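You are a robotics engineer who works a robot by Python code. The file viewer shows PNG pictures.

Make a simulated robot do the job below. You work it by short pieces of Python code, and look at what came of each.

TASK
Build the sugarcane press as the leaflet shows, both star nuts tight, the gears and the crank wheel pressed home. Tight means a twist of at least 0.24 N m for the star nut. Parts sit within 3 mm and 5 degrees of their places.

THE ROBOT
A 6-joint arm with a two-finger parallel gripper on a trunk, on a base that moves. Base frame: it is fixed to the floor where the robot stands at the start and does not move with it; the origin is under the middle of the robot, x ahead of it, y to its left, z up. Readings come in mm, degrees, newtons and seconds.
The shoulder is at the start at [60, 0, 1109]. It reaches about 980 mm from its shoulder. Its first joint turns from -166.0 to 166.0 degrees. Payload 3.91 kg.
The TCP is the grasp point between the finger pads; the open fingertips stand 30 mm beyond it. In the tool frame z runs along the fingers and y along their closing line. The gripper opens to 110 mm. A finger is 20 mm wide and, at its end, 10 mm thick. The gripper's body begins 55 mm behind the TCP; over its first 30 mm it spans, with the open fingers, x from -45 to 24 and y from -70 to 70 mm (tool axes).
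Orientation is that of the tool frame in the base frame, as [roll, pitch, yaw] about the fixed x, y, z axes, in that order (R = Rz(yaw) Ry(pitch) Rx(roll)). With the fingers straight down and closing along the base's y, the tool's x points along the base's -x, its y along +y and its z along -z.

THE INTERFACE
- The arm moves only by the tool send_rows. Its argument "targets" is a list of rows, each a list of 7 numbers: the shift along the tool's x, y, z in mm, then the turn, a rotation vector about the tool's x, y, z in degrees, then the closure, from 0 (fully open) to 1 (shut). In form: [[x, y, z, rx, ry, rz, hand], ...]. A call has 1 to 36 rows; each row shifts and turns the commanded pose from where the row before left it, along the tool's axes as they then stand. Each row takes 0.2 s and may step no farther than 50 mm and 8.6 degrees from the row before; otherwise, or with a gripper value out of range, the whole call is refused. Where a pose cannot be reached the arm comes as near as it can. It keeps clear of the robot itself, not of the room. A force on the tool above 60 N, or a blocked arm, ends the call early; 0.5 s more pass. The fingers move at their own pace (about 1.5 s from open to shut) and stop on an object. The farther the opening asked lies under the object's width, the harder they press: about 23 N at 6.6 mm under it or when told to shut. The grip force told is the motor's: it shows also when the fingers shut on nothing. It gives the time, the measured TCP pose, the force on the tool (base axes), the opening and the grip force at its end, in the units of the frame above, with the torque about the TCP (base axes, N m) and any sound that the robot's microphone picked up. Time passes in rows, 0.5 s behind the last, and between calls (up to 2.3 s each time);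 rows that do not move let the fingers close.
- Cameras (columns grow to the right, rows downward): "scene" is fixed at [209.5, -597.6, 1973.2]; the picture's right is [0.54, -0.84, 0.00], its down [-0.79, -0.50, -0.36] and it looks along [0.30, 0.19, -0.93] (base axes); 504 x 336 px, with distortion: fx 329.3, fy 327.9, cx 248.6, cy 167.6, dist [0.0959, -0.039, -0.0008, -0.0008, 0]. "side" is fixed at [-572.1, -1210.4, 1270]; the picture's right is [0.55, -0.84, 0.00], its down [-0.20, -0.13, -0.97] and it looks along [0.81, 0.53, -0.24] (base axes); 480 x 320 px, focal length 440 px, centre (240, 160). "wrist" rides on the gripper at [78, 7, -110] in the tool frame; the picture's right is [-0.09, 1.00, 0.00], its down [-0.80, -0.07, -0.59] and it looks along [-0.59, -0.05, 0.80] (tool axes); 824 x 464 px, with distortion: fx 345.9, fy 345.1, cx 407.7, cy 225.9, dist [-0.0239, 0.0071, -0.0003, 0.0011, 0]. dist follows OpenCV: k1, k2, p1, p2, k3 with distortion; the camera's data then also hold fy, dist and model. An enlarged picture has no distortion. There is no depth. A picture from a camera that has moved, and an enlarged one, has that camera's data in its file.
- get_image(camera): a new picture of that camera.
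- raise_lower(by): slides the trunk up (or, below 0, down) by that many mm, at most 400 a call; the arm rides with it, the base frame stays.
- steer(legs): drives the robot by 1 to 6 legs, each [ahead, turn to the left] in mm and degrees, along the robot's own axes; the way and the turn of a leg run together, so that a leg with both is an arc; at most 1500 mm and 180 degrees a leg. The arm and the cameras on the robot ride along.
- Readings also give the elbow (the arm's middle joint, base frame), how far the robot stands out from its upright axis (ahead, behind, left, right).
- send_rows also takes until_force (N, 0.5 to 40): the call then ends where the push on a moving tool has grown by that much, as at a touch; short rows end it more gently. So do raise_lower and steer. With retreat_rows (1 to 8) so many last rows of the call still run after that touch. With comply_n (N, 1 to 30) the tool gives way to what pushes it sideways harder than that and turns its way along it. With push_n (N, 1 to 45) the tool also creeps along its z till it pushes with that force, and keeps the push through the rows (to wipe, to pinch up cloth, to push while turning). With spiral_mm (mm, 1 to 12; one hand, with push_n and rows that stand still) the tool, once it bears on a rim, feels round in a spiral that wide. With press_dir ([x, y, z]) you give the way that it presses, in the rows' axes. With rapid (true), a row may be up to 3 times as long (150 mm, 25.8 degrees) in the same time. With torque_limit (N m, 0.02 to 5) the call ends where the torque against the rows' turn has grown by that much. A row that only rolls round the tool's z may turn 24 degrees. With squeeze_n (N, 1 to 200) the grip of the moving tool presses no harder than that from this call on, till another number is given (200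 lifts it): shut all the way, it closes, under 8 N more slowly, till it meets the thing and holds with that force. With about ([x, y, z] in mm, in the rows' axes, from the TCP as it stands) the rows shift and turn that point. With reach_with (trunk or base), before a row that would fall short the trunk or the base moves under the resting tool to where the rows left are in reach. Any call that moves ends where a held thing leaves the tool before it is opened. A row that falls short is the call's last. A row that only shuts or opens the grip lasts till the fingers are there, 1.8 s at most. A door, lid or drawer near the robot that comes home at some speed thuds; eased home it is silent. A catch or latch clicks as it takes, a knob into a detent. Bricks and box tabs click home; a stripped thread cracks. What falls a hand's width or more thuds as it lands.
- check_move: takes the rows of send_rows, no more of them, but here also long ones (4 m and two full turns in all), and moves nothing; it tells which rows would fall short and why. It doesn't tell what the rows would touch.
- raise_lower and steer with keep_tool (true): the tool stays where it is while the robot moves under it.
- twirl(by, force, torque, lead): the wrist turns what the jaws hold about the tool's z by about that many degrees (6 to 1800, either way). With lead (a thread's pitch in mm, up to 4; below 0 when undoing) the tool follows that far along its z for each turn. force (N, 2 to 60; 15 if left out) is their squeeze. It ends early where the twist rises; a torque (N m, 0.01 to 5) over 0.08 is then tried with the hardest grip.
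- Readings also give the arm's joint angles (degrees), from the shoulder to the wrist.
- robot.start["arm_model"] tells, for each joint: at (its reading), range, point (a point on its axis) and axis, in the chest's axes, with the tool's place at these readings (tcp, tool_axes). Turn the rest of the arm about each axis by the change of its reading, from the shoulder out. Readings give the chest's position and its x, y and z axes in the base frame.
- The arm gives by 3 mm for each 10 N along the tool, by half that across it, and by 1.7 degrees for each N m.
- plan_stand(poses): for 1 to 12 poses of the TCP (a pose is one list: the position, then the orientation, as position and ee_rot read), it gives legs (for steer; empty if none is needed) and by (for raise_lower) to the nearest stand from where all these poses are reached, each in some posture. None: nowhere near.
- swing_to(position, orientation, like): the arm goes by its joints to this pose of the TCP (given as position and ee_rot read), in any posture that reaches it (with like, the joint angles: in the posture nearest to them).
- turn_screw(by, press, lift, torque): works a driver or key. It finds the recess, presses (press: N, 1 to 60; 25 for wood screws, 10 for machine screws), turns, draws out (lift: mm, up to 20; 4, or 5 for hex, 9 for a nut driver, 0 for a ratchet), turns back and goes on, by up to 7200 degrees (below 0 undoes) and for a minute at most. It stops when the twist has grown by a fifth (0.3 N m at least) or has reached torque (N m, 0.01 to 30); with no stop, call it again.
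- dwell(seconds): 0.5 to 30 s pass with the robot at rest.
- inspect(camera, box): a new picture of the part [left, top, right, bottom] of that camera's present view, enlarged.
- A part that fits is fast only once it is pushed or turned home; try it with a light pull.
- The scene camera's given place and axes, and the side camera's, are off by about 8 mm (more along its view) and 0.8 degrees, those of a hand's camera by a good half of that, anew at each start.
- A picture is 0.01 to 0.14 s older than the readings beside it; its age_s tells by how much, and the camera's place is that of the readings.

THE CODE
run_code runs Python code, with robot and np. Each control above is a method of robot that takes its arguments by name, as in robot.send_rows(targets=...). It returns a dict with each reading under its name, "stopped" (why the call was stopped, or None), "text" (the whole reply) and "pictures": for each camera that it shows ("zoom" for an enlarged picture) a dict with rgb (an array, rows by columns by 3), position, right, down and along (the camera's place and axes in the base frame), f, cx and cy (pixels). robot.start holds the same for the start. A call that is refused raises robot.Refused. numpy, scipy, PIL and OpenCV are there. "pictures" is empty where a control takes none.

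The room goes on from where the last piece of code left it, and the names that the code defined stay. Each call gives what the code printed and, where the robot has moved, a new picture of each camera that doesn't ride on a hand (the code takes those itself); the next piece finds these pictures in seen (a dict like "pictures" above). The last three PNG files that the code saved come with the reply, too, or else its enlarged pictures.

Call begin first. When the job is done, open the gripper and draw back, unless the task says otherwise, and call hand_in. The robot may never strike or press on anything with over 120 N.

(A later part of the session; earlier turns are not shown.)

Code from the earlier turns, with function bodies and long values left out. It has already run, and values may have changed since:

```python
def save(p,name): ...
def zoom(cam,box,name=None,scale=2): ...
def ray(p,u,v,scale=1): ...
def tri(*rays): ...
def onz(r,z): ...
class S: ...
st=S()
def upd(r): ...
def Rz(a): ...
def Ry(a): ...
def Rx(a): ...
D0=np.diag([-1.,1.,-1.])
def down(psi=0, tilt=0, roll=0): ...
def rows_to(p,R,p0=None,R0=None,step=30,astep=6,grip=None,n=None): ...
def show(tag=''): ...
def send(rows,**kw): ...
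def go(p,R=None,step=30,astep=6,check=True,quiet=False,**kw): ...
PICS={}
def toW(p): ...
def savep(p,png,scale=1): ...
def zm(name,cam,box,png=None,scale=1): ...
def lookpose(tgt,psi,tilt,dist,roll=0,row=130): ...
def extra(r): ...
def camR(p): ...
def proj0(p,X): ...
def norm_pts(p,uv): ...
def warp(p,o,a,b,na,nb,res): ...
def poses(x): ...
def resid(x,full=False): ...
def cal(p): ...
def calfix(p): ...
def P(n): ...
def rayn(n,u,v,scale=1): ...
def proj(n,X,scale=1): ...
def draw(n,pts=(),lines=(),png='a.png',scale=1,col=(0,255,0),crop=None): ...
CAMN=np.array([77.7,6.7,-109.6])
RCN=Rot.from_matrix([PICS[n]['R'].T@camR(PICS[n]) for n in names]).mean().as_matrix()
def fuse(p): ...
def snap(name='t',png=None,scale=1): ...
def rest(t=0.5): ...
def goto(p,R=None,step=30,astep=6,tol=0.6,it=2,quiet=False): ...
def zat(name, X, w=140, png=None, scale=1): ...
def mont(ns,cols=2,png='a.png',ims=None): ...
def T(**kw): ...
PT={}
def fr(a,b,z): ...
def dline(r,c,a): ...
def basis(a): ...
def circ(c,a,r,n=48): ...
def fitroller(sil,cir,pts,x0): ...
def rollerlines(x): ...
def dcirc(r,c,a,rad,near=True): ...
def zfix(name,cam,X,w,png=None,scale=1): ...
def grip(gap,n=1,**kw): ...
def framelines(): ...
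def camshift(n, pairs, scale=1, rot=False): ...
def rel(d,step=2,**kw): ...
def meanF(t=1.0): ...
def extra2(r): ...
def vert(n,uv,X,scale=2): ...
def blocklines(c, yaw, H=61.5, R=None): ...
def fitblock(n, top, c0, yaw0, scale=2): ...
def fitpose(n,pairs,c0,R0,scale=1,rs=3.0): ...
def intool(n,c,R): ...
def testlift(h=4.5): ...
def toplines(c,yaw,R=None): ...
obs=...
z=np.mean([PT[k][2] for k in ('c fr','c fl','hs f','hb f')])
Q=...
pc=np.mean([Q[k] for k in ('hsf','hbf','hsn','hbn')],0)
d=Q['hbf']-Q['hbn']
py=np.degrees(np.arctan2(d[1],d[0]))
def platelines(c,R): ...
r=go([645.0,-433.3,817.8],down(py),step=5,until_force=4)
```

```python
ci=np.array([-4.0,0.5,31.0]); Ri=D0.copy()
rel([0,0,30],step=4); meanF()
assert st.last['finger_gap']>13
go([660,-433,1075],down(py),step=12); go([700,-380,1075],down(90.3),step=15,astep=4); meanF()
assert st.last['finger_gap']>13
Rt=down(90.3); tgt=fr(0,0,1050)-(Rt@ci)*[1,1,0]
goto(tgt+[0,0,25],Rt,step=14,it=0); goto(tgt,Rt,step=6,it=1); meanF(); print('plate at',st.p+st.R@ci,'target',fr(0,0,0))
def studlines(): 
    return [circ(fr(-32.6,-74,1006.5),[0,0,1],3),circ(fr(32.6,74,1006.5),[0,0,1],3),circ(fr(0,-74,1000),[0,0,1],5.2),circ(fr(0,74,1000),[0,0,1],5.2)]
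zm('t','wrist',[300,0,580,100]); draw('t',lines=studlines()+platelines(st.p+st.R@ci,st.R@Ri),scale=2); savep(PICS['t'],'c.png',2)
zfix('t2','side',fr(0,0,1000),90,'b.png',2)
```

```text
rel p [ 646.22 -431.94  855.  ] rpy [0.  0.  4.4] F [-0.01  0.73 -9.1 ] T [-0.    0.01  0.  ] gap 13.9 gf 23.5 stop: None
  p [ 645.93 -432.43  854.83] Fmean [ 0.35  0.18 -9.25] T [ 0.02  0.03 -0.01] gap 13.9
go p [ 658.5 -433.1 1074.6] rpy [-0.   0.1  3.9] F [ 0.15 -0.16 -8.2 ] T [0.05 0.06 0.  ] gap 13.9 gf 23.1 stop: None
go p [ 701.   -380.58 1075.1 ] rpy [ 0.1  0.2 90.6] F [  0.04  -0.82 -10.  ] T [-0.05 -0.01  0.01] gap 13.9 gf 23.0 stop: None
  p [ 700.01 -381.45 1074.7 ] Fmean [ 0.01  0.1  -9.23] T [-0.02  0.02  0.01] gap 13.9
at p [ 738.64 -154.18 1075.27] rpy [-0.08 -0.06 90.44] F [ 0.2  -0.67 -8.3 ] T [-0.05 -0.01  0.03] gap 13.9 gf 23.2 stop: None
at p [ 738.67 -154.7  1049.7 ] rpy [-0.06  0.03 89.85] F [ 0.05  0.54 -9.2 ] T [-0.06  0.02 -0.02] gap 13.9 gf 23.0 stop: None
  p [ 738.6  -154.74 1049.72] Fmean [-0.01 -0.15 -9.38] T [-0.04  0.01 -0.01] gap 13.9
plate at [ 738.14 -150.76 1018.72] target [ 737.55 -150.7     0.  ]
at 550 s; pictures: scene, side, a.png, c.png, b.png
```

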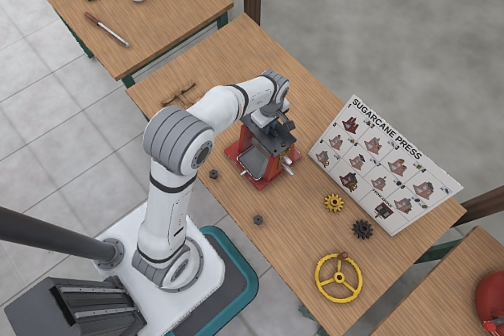

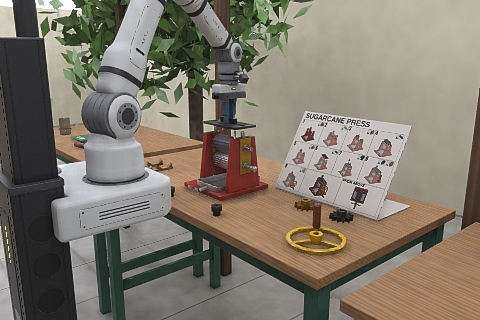

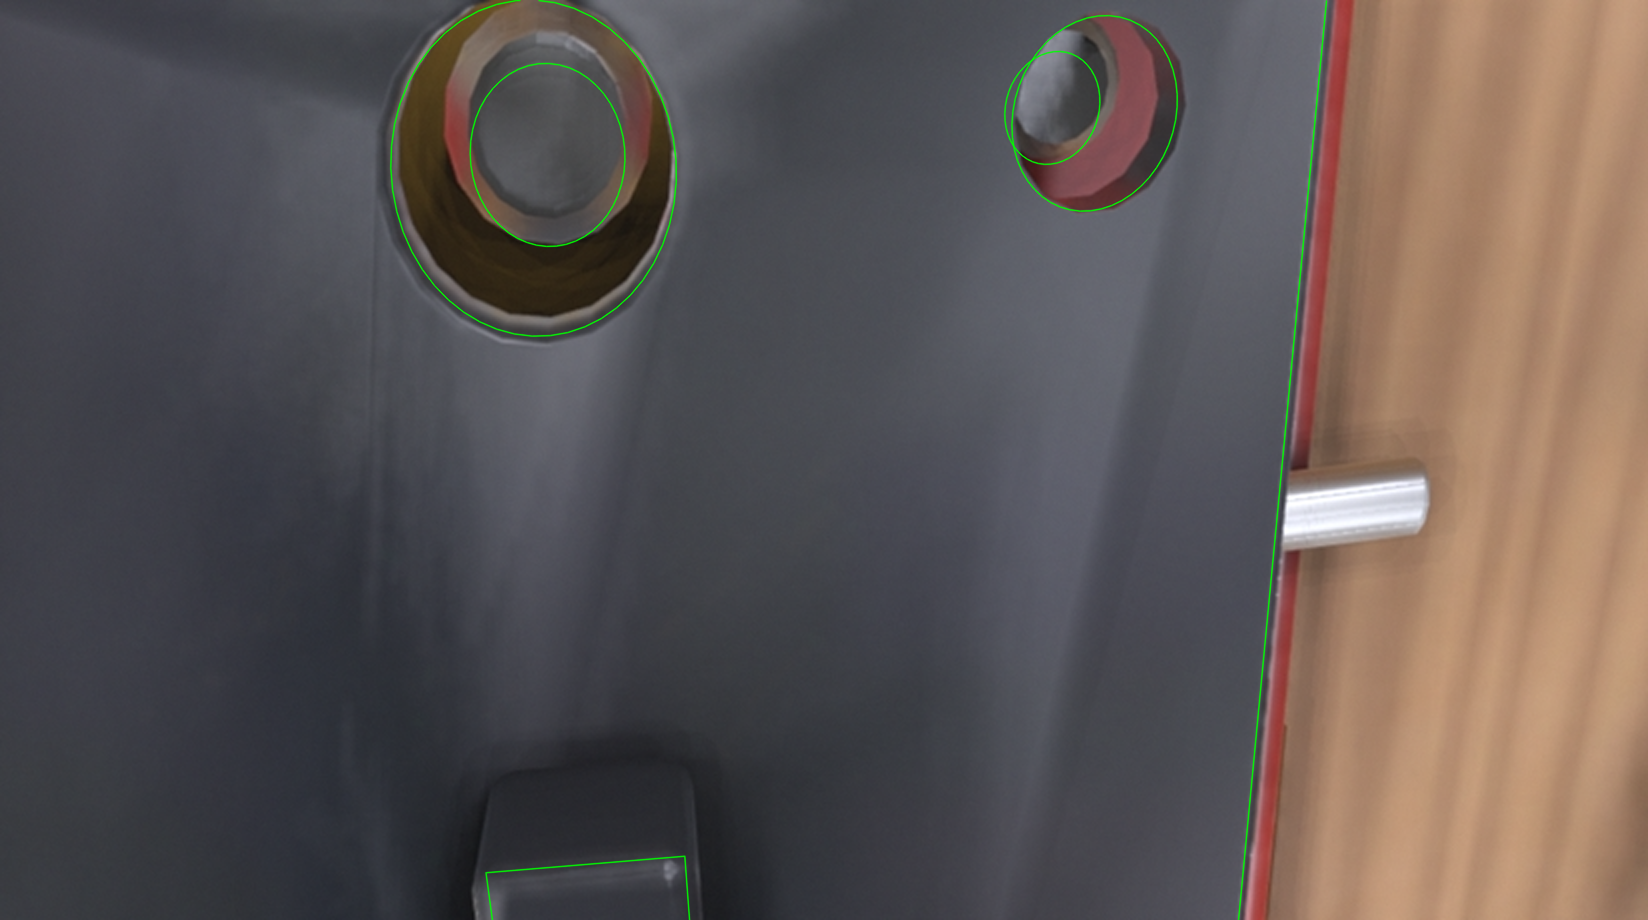

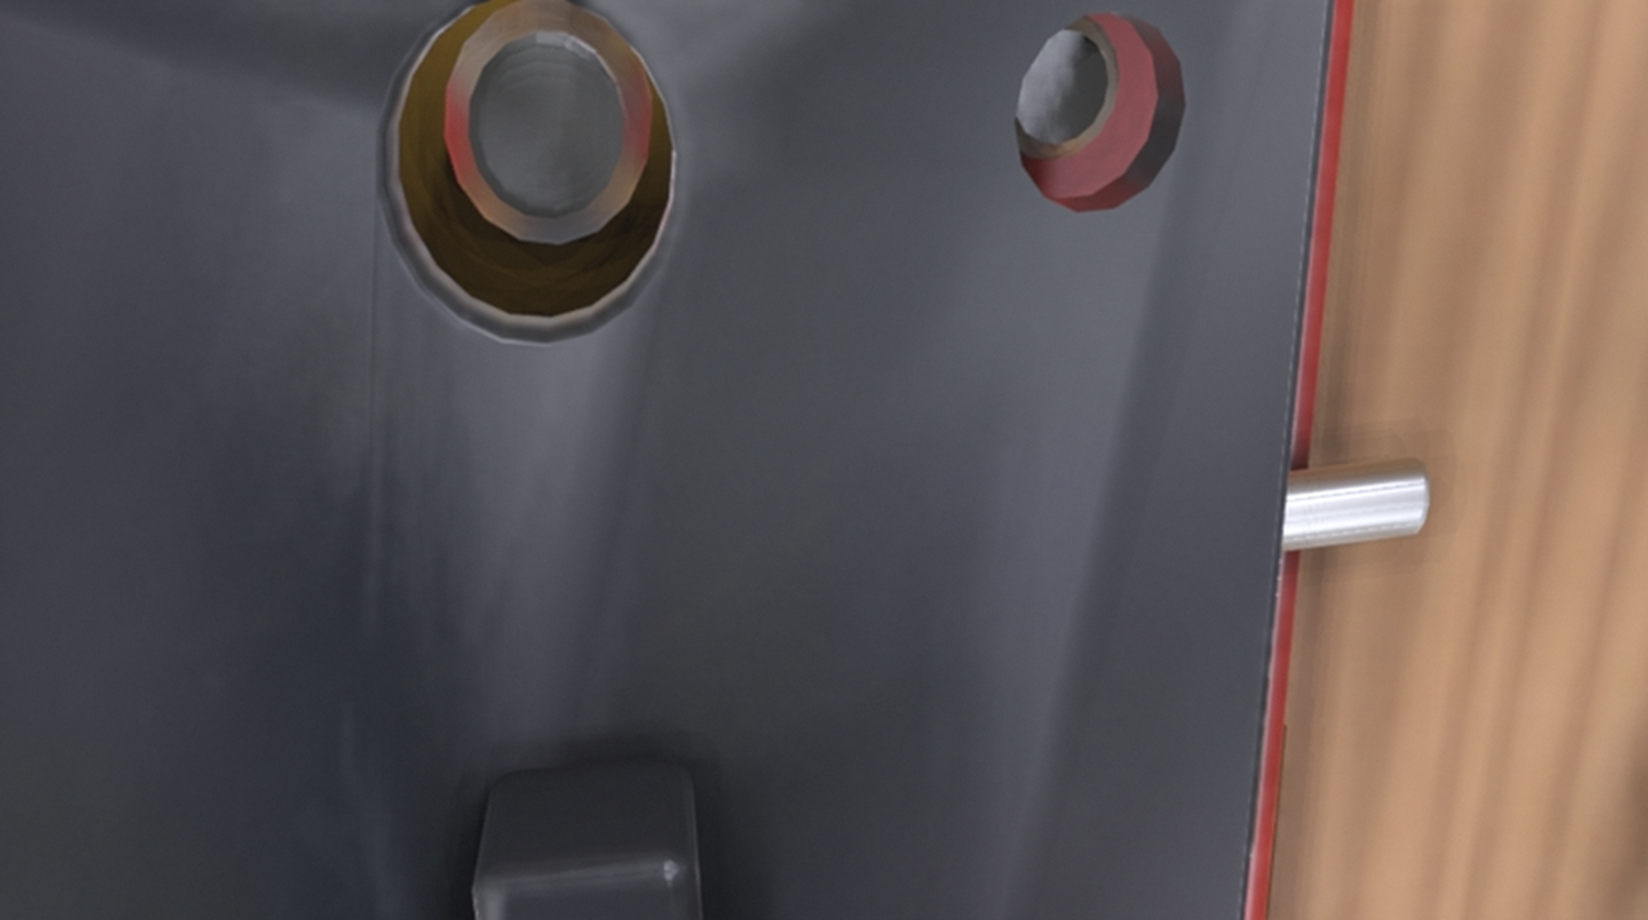

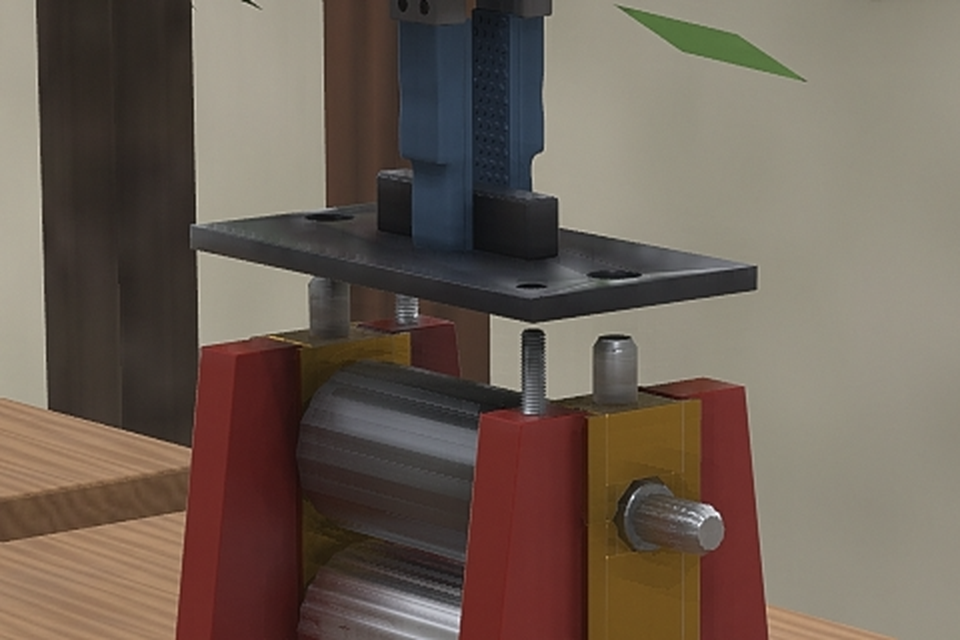

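```python
go(st.p+[-0.7,-1.1,-3],down(90.25),step=2); meanF(); show()
zm('t','wrist',[300,0,580,100]); a=draw('t',lines=studlines()+platelines(st.p+st.R@ci,st.R@Ri),png=None)
r=rel([0,0,-12],step=1,until_force=4); meanF()
zm('t1','wrist',[300,0,580,100])
if not r['stopped']:
    r=rel([0,0,1012-st.p[2]],step=2,until_force=5); meanF()
zm('t2','wrist',[300,0,580,100]); mont(None,2,'a.png',[a,PICS['t1']['rgb'],PICS['t2']['rgb']])
zfix('t2','side',fr(0,0,1000),90,'b.png',2)
```

```text
go p [ 737.45 -154.34 1046.5 ] rpy [ 0.3 -0.2 90.4] F [-1.04 -0.01 -9.7 ] T [-0.02 -0.04 -0.01] gap 13.9 gf 22.8 stop: None
  p [ 737.38 -156.6  1047.05] Fmean [ 0.28  0.01 -9.4 ] T [-0.02 -0.01 -0.01] gap 13.9
 p [ 737.38 -156.6  1047.05] rpy [ 0.32 -0.22 90.38] F [-0.58  0.87 -9.1 ] T [-0.02 -0.01 -0.01] gap 13.9 gf 22.8 stop: None
rel p [ 738.29 -154.7  1035.3 ] rpy [ 0.3 -0.2 90.5] F [-0.72  0.3  -9.5 ] T [-0.04 -0.03 -0.01] gap 13.9 gf 23.4 stop: None
  p [ 736.65 -156.18 1033.68] Fmean [ 0.14 -0.   -9.31] T [-0.01 -0.02  0.01] gap 13.9
   >> stopped in row 11: the force on the tool changed by as much as was asked; the commanded pose now lies on the row's line, as far along as the tool got
rel p [ 737.03 -154.67 1018.1 ] rpy [ 0.  -0.1 90.5] F [-0.75 -0.96 -6.  ] T [-0.05 -0.14  0.02] gap 14.0 gf 22.4 stop: stopped in row 11: the force on the tool changed by as much as was asked; the commanded pose now lies on the row's line, as far along as the tool got
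  p [ 737.02 -155.2  1018.47] Fmean [-0.1  -0.11 -8.13] T [-0.2  -0.08 -0.08] gap 14.0
tile 824 460
at 559 s; pictures: scene, side, a.png, b.png
```

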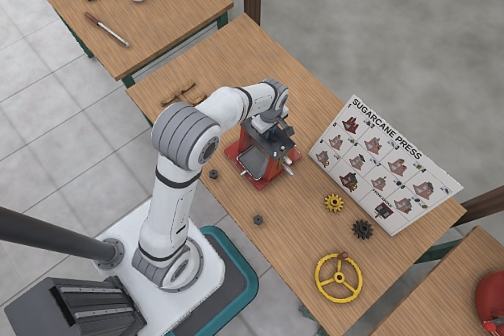

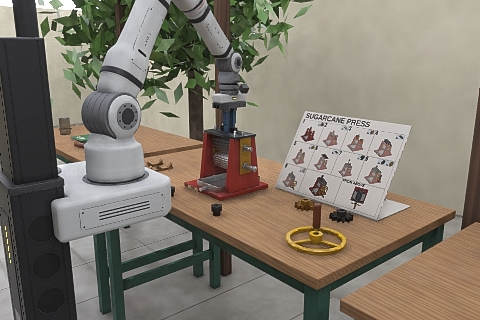

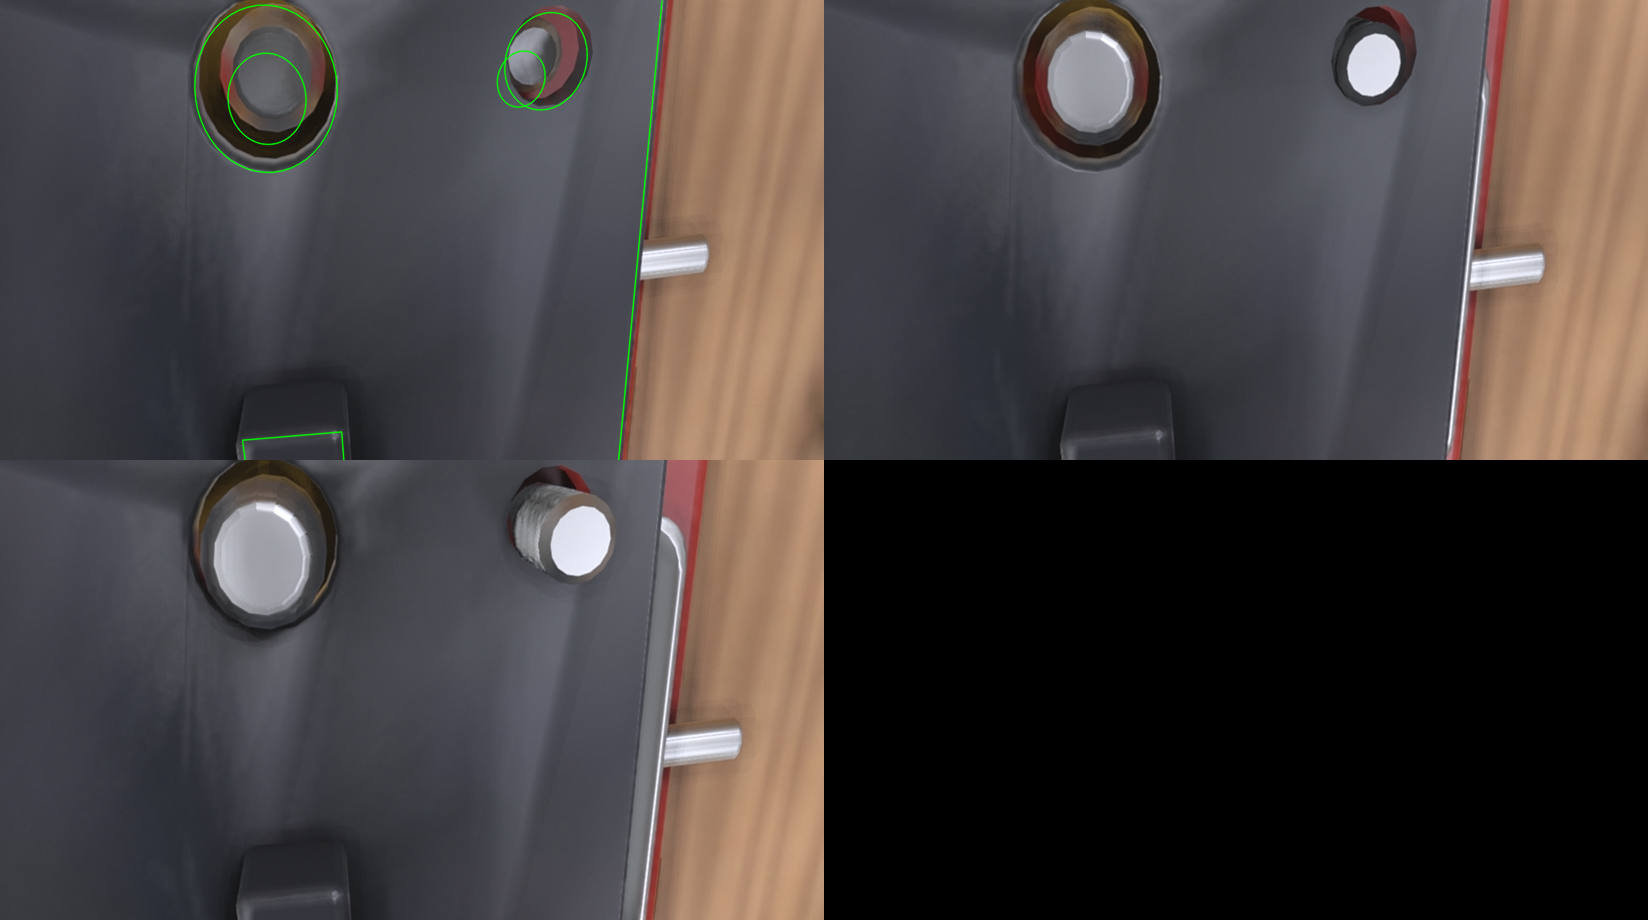

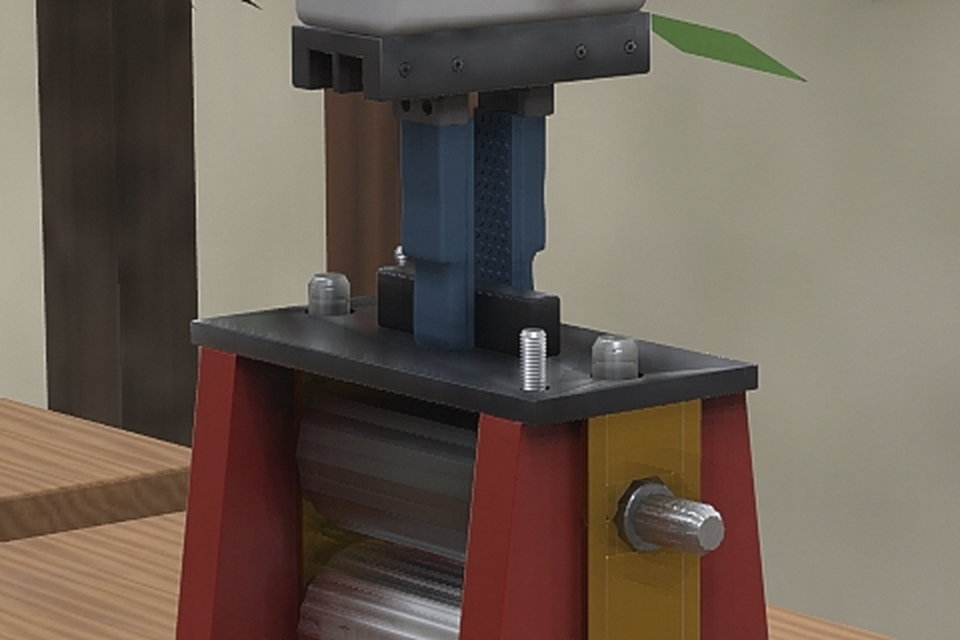

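```python
rel([0,0,-2.8],step=1); meanF(); grip(34); meanF()
rel([0,0,45],step=8,until_force=6); rest(); go(fr(0,-4,1090),down(90.3),step=15); rest()
zfix('t2','side',fr(0,0,990),80,'b.png',2)
for n,L,cc in [('mA0',[(1365,108),(1512,205),(1472,405),(1292,500),(1152,405),(1190,210)],(1332,311)),('mB0',[(328,197),(490,275),(515,460),(392,538),(228,445),(200,285)],(360,371))]:
    c=onz(rayn(n,*cc,2),811); Q=np.array([onz(rayn(n,*uv,2),811)-c for uv in L]); print(c,np.linalg.norm(Q,axis=1),np.degrees(np.arctan2(Q[:,1],Q[:,0]))%60)
zfix('t3','side',[552,-324,800],80,'a.png',2)
```

```text
rel p [ 737.28 -154.81 1018.1 ] rpy [-0.1 -0.2 90.5] F [ 0.03 -0.1  -4.  ] T [-0.05 -0.09 -0.12] gap 14.0 gf 22.8 stop: None
  p [ 736.88 -155.45 1018.43] Fmean [ 0.44  1.82 -2.34] T [0.38 0.02 0.15] gap 14.0
   >> mean force: [0.14, 0.03, -2.04]
grip p [ 737.78 -156.12 1017.  ] rpy [ 0.  -0.2 90.5] F [-0.59  0.55 -0.3 ] T [-0.02  0.03  0.  ] gap 34.0 gf 0.0 stop: None
  p [ 737.45 -156.1  1017.81] Fmean [ 0.01 -0.05  0.05] T [-0.03  0.02  0.01] gap 34.0
rel p [ 736.92 -155.33 1060.1 ] rpy [ 0.  -0.2 90.5] F [-0.33  0.74 -0.2 ] T [ 0.03 -0.01  0.02] gap 34.0 gf 0.2 stop: None
go p [ 738.39 -154.68 1091.2 ] rpy [-0.1 -0.2 90.5] F [-0.19 -0.06  0.  ] T [0.01 0.07 0.05] gap 34.0 gf 0.0 stop: None
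[535.39 -81.49 811.  ] [17.45 17.09 17.21 17.21 17.32 17.36] [58.32 58.11 56.2  55.37 54.68 54.95]
[ 551.45 -324.15  811.  ] [17.17 17.7  17.23 17.39 16.96 17.14] [56.37 58.44 53.69 56.82 52.34 55.54]
at 567 s; pictures: scene, side, b.png, a.png
```

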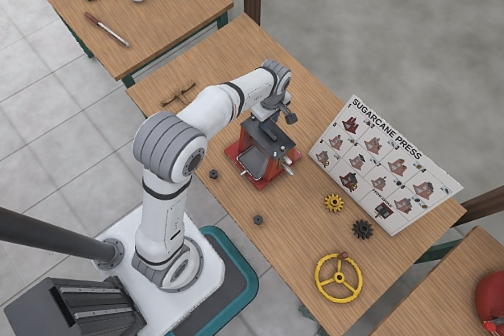

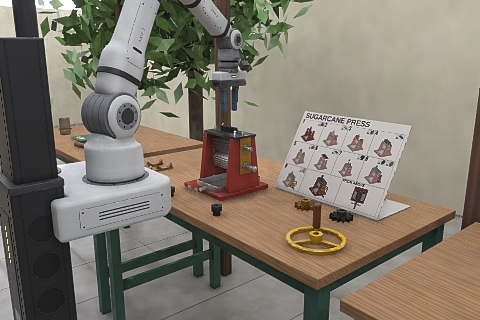

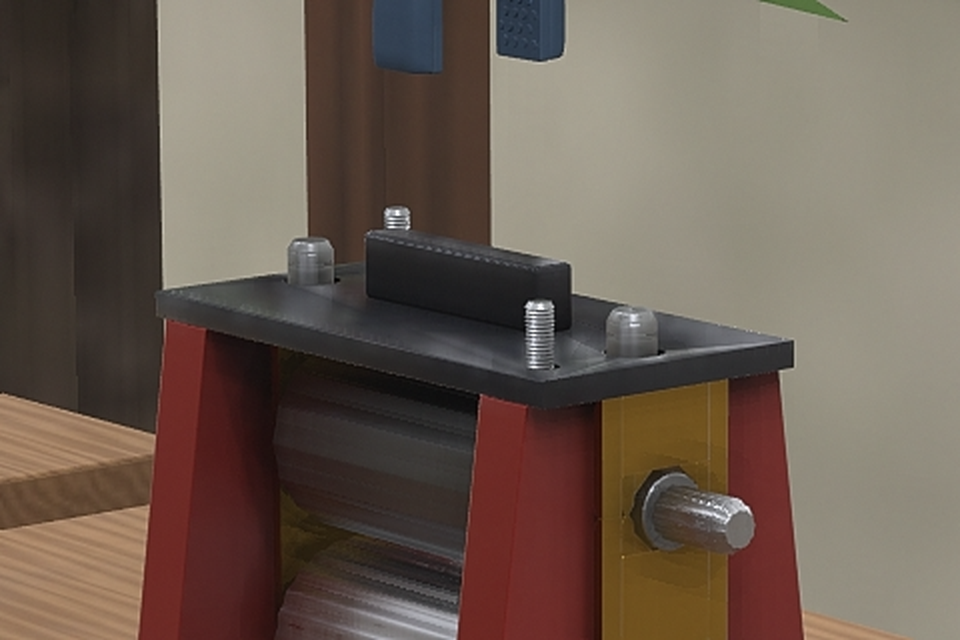

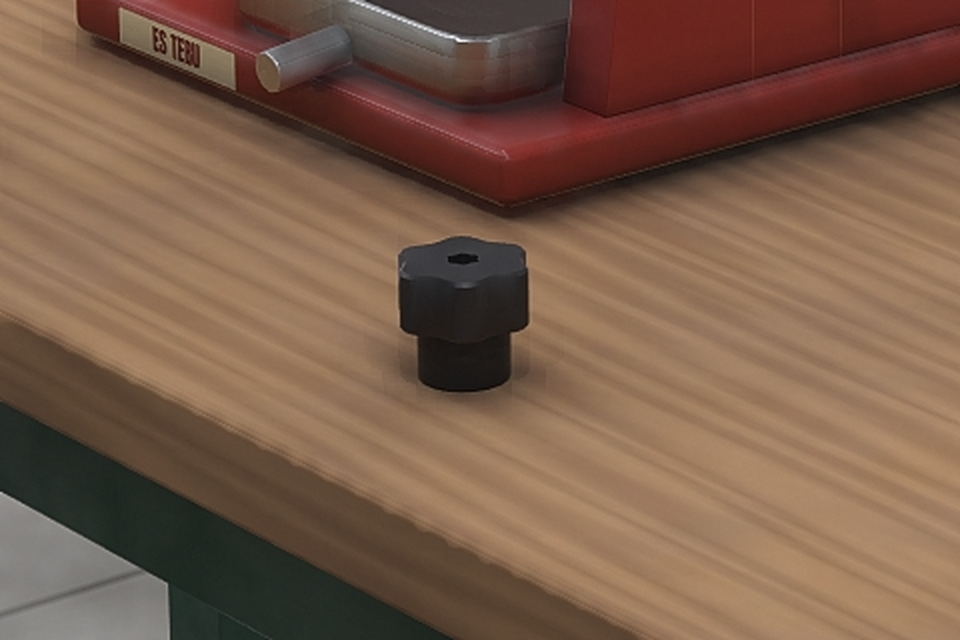

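```python
def nutlines(c,ang=-4,R=None):
    R=Rz(ang) if R is None else R
    t=np.radians(np.arange(0,361,60))
    return [np.column_stack([17.3*np.cos(t),17.3*np.sin(t),0*t])@R.T+c,circ(c,R[:,2],4.2),circ(c-30.6*R[:,2],R[:,2],12.5)]
NL=np.array([535.4,-81.5,811.0]); NR=np.array([551.7,-324.2,811.0])
go([600,-100,1080],down(30)); go([545,-82,950],down(-4),step=20); grip(52)
goto([NL[0],NL[1]-0.5,860],down(-4),step=12,it=1)
zat('t',NL,240); draw('t',lines=nutlines(NL),scale=2);
```

```text
go p [ 602.21  -97.8  1080.4 ] rpy [-0.4 -0.1 30.1] F [-0.19 -0.06  0.3 ] T [-0.03  0.   -0.02] gap 34.0 gf 0.1 stop: None
go p [543.46 -81.78 950.2 ] rpy [-0.4  0.5 -4.3] F [-0.04 -0.22  0.6 ] T [0.01 0.02 0.  ] gap 34.0 gf 0.0 stop: None
   >> mean force: [0.03, 0.03, -0.01]
grip p [543.55 -81.75 950.  ] rpy [-0.4  0.5 -4.3] F [-0.37  0.52  0.6 ] T [ 0.01 -0.02  0.02] gap 52.0 gf 0.2 stop: None
at p [535.46 -82.51 860.01] rpy [-0.08 -0.14 -4.29] F [ 0.47 -0.17  0.4 ] T [0.03 0.01 0.  ] gap 52.0 gf 0.0 stop: None
at 577 s; pictures: scene, side, a.png
```

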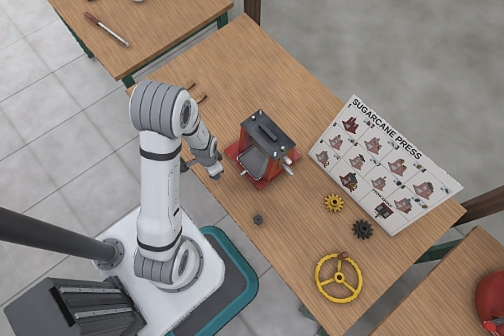

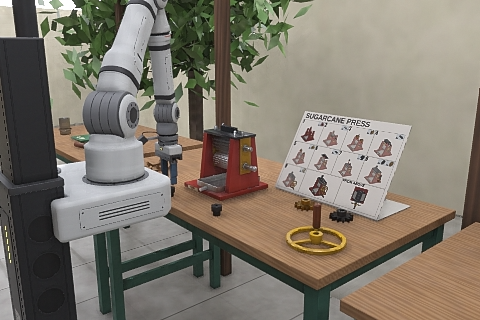

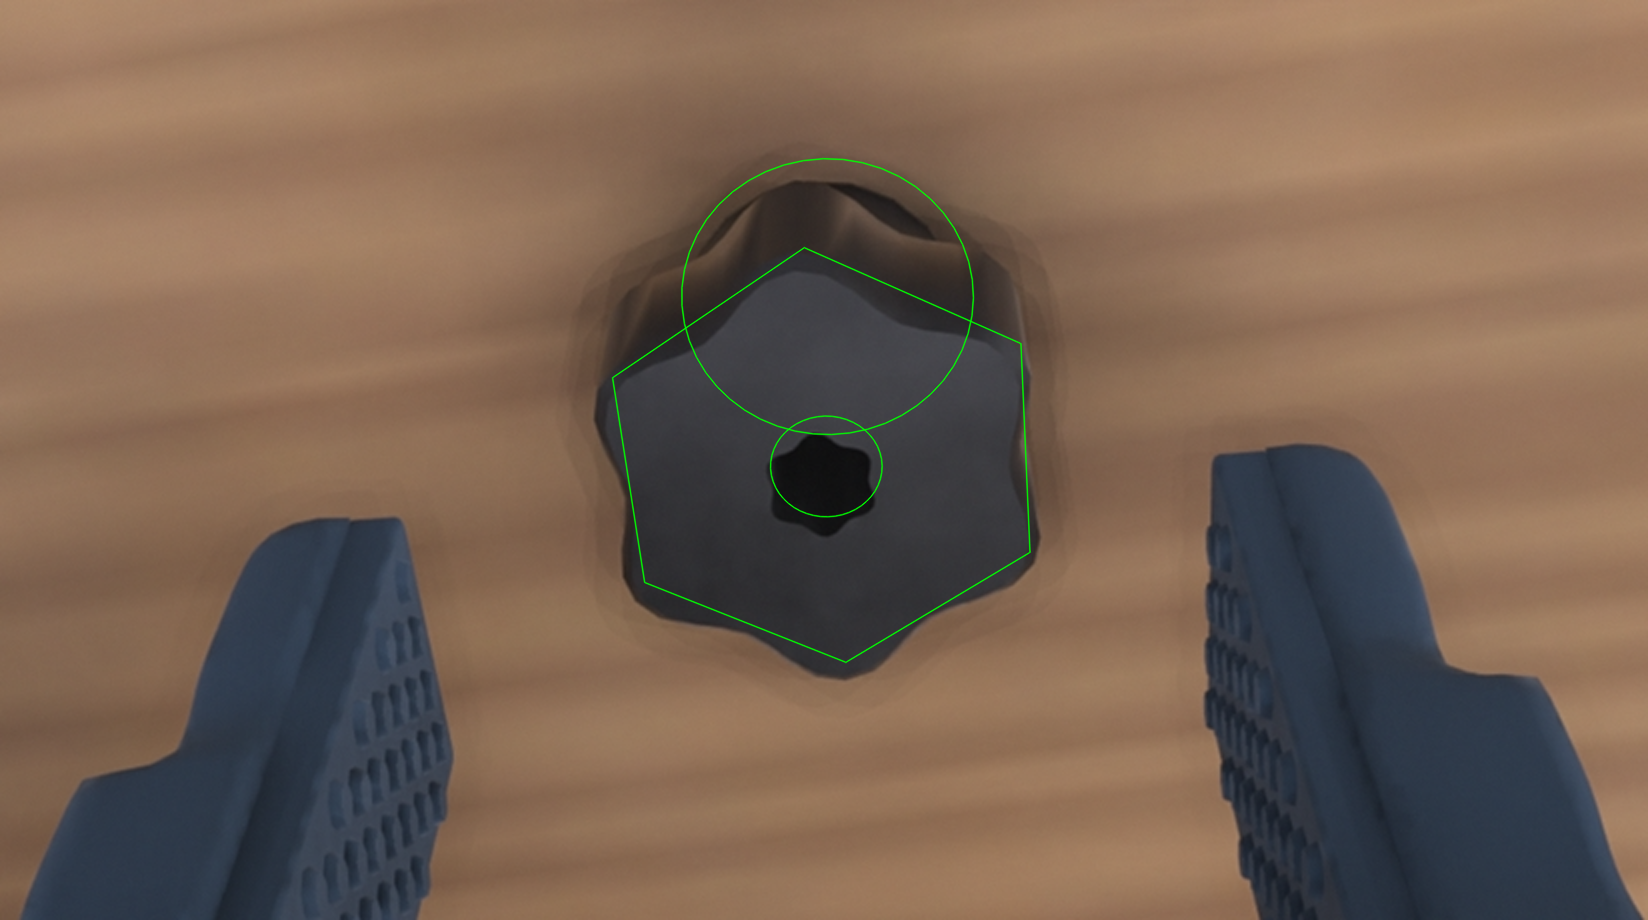

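```python
NL=onz(rayn('t',822,484,2),811); print(NL)
def roll(deg,step=12,**kw):
    n=max(1,int(np.ceil(abs(deg)/step))); r=send([[0,0,0,0,0,deg/n,st.grip]]*n,**kw); return r
r=go([NL[0],NL[1]-0.5,826],down(-4),step=5,until_force=4); rest(); show()
assert not r['stopped']
roll(-60); grip(0,squeeze_n=8); grip(44)
roll(120); grip(0); grip(44)
roll(-60); grip(0,squeeze_n=200); meanF(); zm('n0','wrist',[290,110,530,245])
testlift(4); zm('n1','wrist',[290,110,530,245],'b.png',2); mont(['n0','n1']); print(st.last['joint angles'])
```

```text
[536.79 -82.02 811.  ]
go p [536.6  -81.58 825.9 ] rpy [ 0.   0.  -3.7] F [0.67 0.2  0.2 ] T [ 0.01 -0.02 -0.02] gap 52.0 gf 0.1 stop: None
 p [536.21 -81.43 826.42] rpy [-0.   -0.07 -3.7 ] F [-0.15  0.48 -0.1 ] T [0.02 0.02 0.  ] gap 52.0 gf 0.1 stop: None
   >> mean force: [0.07, -0.05, 0.17]
grip p [538.64 -83.46 827.  ] rpy [-0.2  0.3 56.1] F [-0.74 -0.65  0.3 ] T [0.   0.03 0.02] gap 35.7 gf 6.5 stop: None
   >> mean force: [0.2, 0.18, -0.13]
grip p [536.71 -81.96 826.8 ] rpy [-0.2  0.3 56.1] F [ 0.34 -0.42  0.1 ] T [-0.01 -0.    0.  ] gap 43.9 gf 0.0 stop: None
   >> mean force: [-0.01, -0.13, 0.29]
grip p [536.57 -82.84 827.9 ] rpy [ -0.2  -0.1 -64.1] F [ 0.1   0.03 -0.4 ] T [ 0.07 -0.02 -0.04] gap 35.4 gf 6.7 stop: None
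   >> mean force: [-0.25, 0.16, 0.55]
grip p [536.07 -82.26 827.  ] rpy [ -0.1  -0.1 -64.1] F [-0.66 -0.93 -0.5 ] T [-0.    0.01  0.01] gap 43.7 gf 0.1 stop: None
   >> mean force: [-0.3, 0.02, 0.37]
grip p [535.56 -82.63 827.1 ] rpy [-0.2 -0.2 -4. ] F [-0.31 -1.04  0.7 ] T [-0.03 -0.01 -0.02] gap 34.9 gf 22.6 stop: None
  p [536.65 -82.31 825.91] Fmean [-0.37 -0.16  0.51] T [0.   0.   0.03] gap 34.9
rel p [537.33 -82.61 830.6 ] rpy [-0.2 -0.2 -4. ] F [-0.12  0.38 -0.2 ] T [-0.04 -0.02 -0.01] gap 34.9 gf 23.1 stop: None
  p [537.86 -82.77 830.31] Fmean [ 0.22 -0.21 -0.32] T [ 0.02 -0.01  0.04] gap 34.9
  p [537.45 -82.47 830.62] Fmean [ 0.13 -0.05 -0.47] T [-0.03  0.03  0.01] gap 34.9
tile 824 460
[-37.0, 37.9, 0.0, 137.2, -3.5, 4.9, 44.2]
at 596 s; pictures: scene, side, b.png, a.png
```

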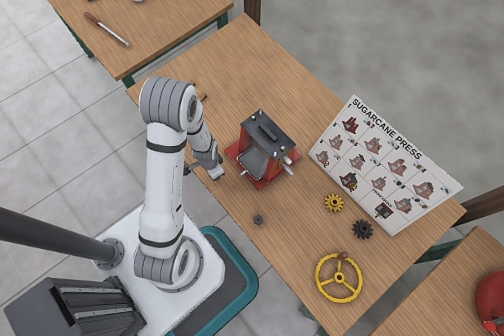

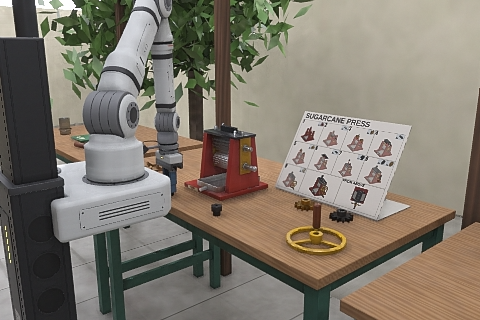

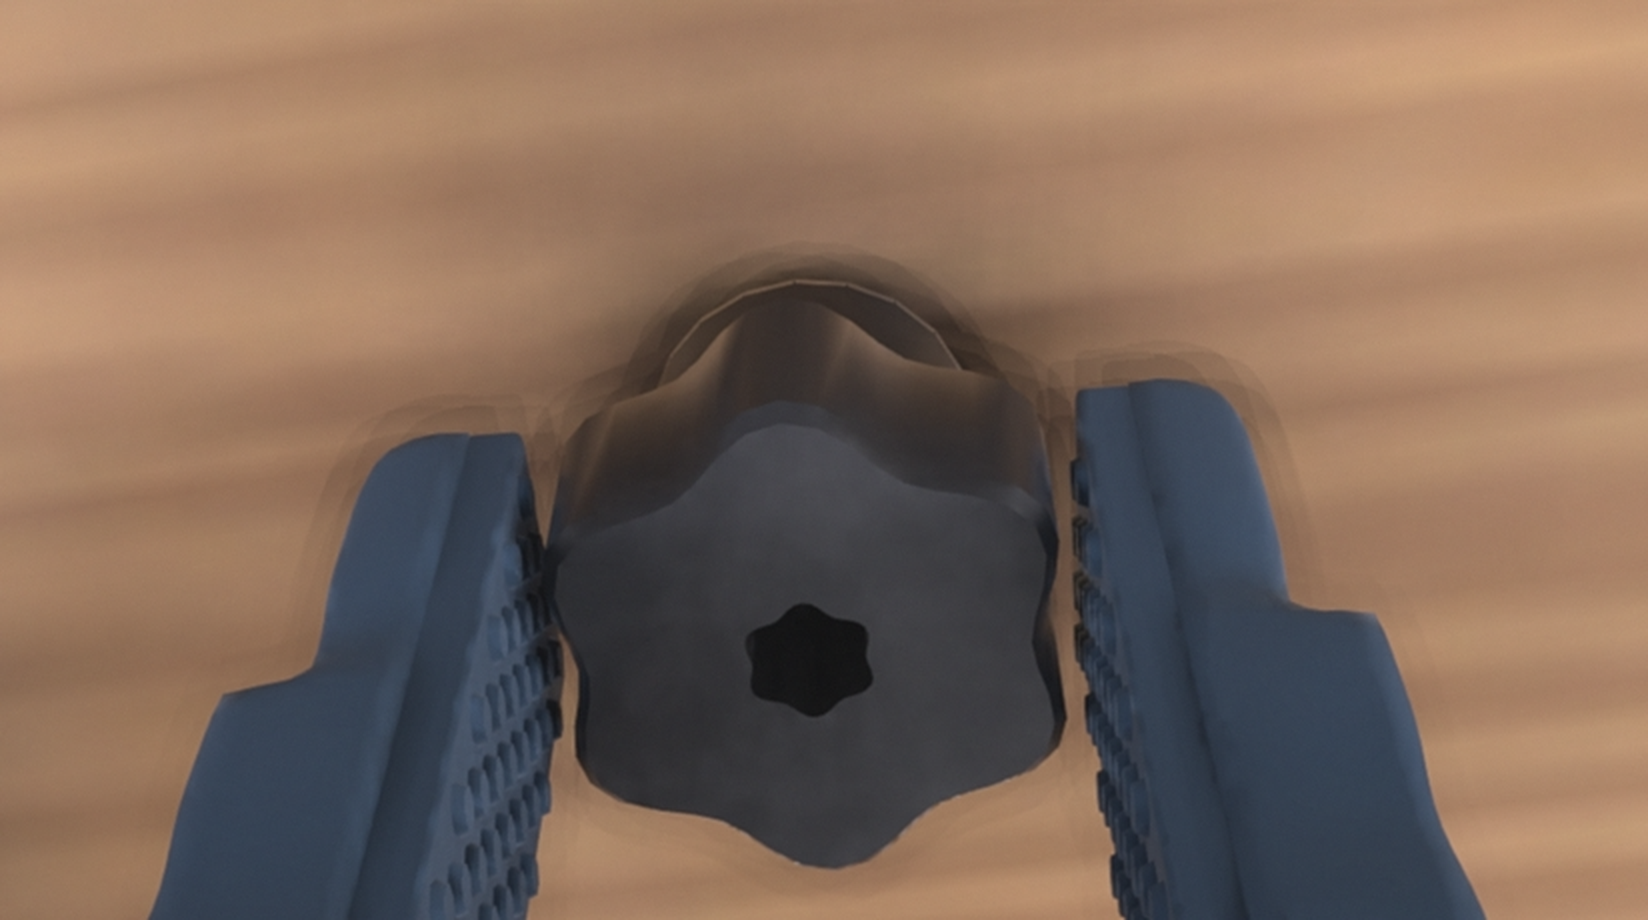

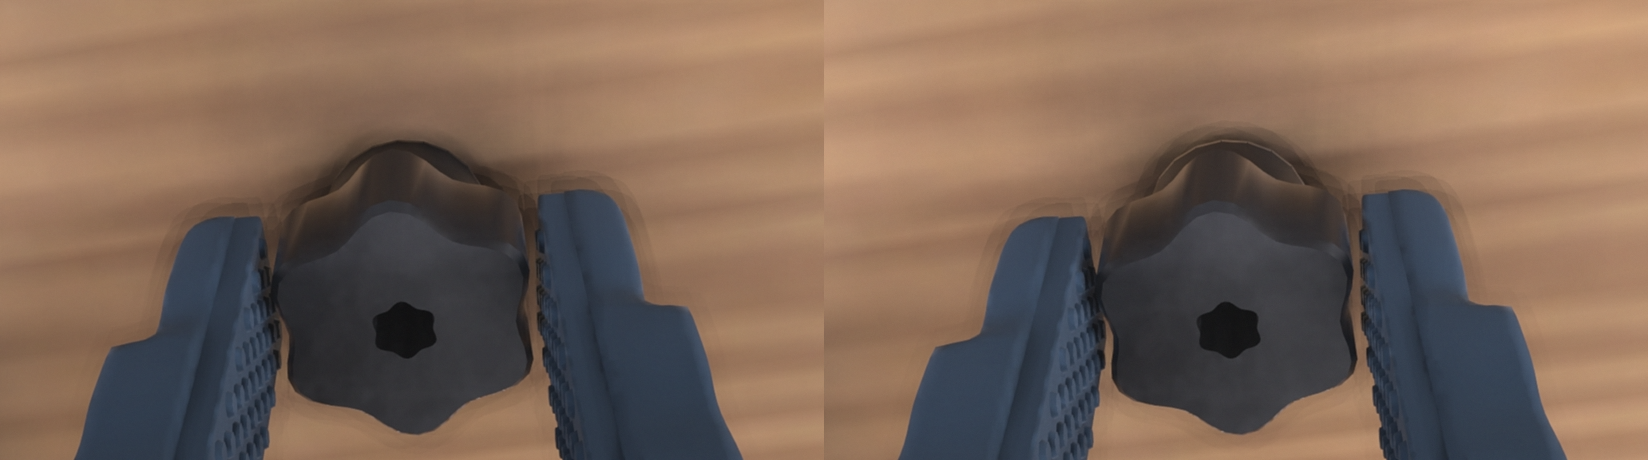

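```python
def toolpose(n):
    b=PICS[n]; Rt=camR(b)@RCN.T; return b['position']-Rt@CAMN,Rt
def pix_in_tool(n,uv,ztool,scale=2):
    pt,Rt=toolpose(n); o,d=rayn(n,*uv,scale); return onz((Rt.T@(o-pt),Rt.T@d),ztool)
nt=pix_in_tool('n1',(809,660),15.2); print('nut top in tool',nt)
rel([0,0,30],step=5); go([560,-82,1000],down(0),step=15); go([620,-80,1100],down(0),step=20); meanF()
assert st.last['finger_gap']>33
SL=fr(32.6,74,1006.5); SR=fr(-32.6,-74,1006.5)
goto(SL+[0,-0.5,95],down(0),step=20,it=1)
zm('t','wrist',[330,90,490,180]); draw('t',lines=[circ(SL,[0,0,1],3),circ(SL-[0,0,18],[0,0,1],4)],scale=2);
```

```text
nut top in tool [-1.44  0.38 15.2 ]
rel p [536.53 -83.06 860.2 ] rpy [-0.2 -0.2 -4. ] F [-0.38 -0.12 -0.3 ] T [0.   0.02 0.02] gap 34.9 gf 23.1 stop: None
go p [ 561.64  -82.08 1000.7 ] rpy [-0.3  0.3  0.2] F [-0.15 -0.88 -0.4 ] T [-0.01 -0.   -0.03] gap 34.9 gf 22.8 stop: None
go p [ 619.05  -79.69 1100.6 ] rpy [0.2 0.1 0.3] F [ 0.54 -0.05 -0.6 ] T [-0.01 -0.    0.  ] gap 34.9 gf 22.8 stop: None
  p [ 618.79  -79.9  1099.55] Fmean [-0.01 -0.1  -0.37] T [-0.01 -0.01  0.  ] gap 34.9
at p [ 770.1   -76.37 1101.76] rpy [-0.18 -0.17  0.23] F [0.29 0.09 0.1 ] T [-0.02 -0.01  0.01] gap 34.9 gf 23.4 stop: None
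at 606 s; pictures: scene, side, a.png
```

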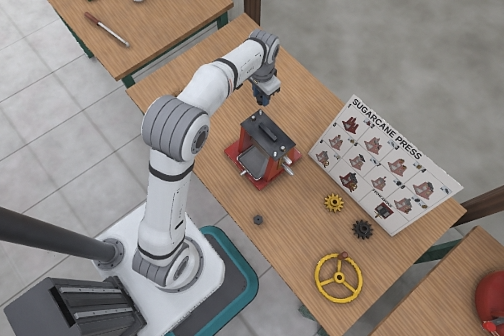

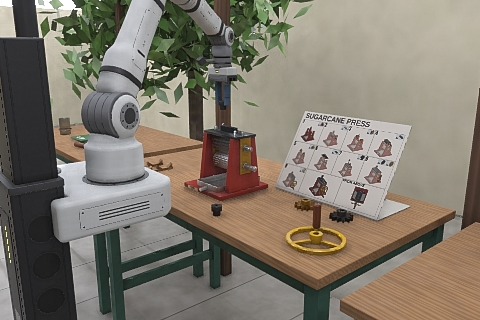

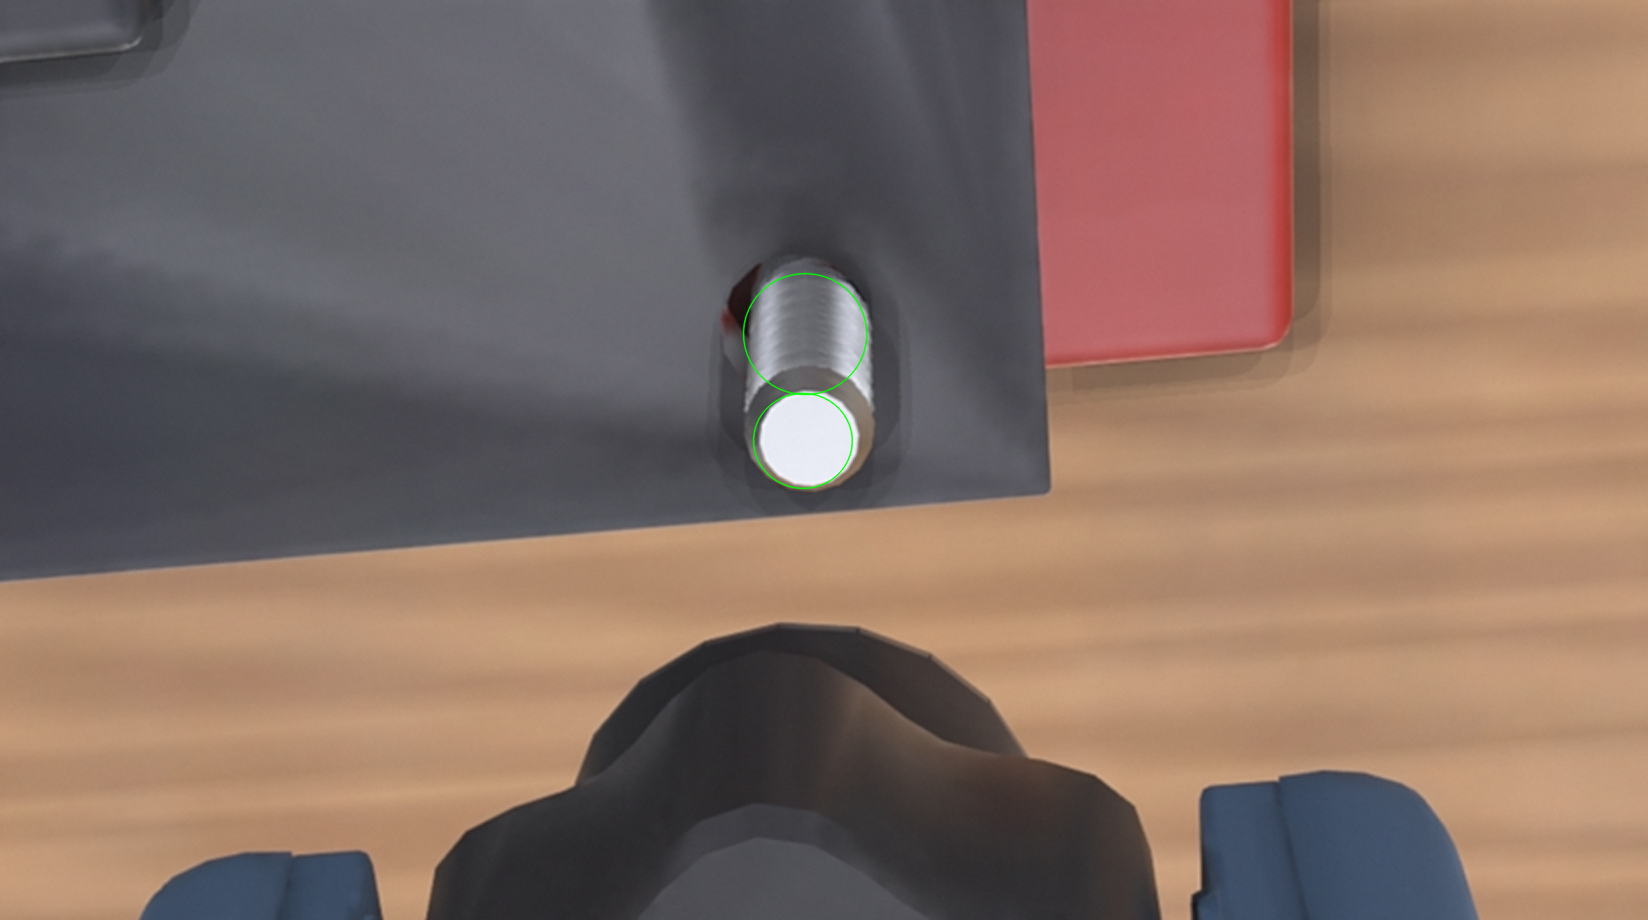

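```python
S_=onz(rayn('t',809,439,2),1006.5); pt,Rt=toolpose('t')
nut=np.array([-1.0,0.4,0]); d=(S_-(pt+down(0)@nut))*[1,1,0]; print(S_,d)
go(st.p+d+[0,0,1058-st.p[2]],down(0),step=6); meanF(); show()
r=rel([0,0,-16],step=1,until_force=3); meanF()
zfix('t2','side',SL+[0,0,10],80,'b.png',2); zm('t','wrist',[290,110,530,245],'a.png',1)
```

```text
[ 769.68  -76.12 1006.5 ] [-1.17 -0.07 -0.  ]
go p [ 769.3   -77.25 1057.9 ] rpy [ 0.   0.  -0.2] F [ 0.33  0.62 -0.6 ] T [0.01 0.02 0.01] gap 34.9 gf 22.8 stop: None
  p [ 769.28  -77.28 1059.21] Fmean [-0.05 -0.18 -0.17] T [ 0.   -0.04 -0.02] gap 34.9
 p [ 769.28  -77.28 1059.21] rpy [ 0.01  0.05 -0.11] F [-0.02  0.41  0.3 ] T [ 0.   -0.04 -0.02] gap 34.9 gf 22.3 stop: None
rel p [ 769.08  -77.22 1042.7 ] rpy [ 0.   0.  -0.2] F [ 0.15 -0.48 -1.3 ] T [-0.01  0.01  0.01] gap 34.9 gf 22.7 stop: None
  p [ 769.23  -76.82 1041.83] Fmean [ 0.13  0.18 -0.41] T [-0.    0.01  0.02] gap 34.9
at 614 s; pictures: scene, side, b.png, a.png
```

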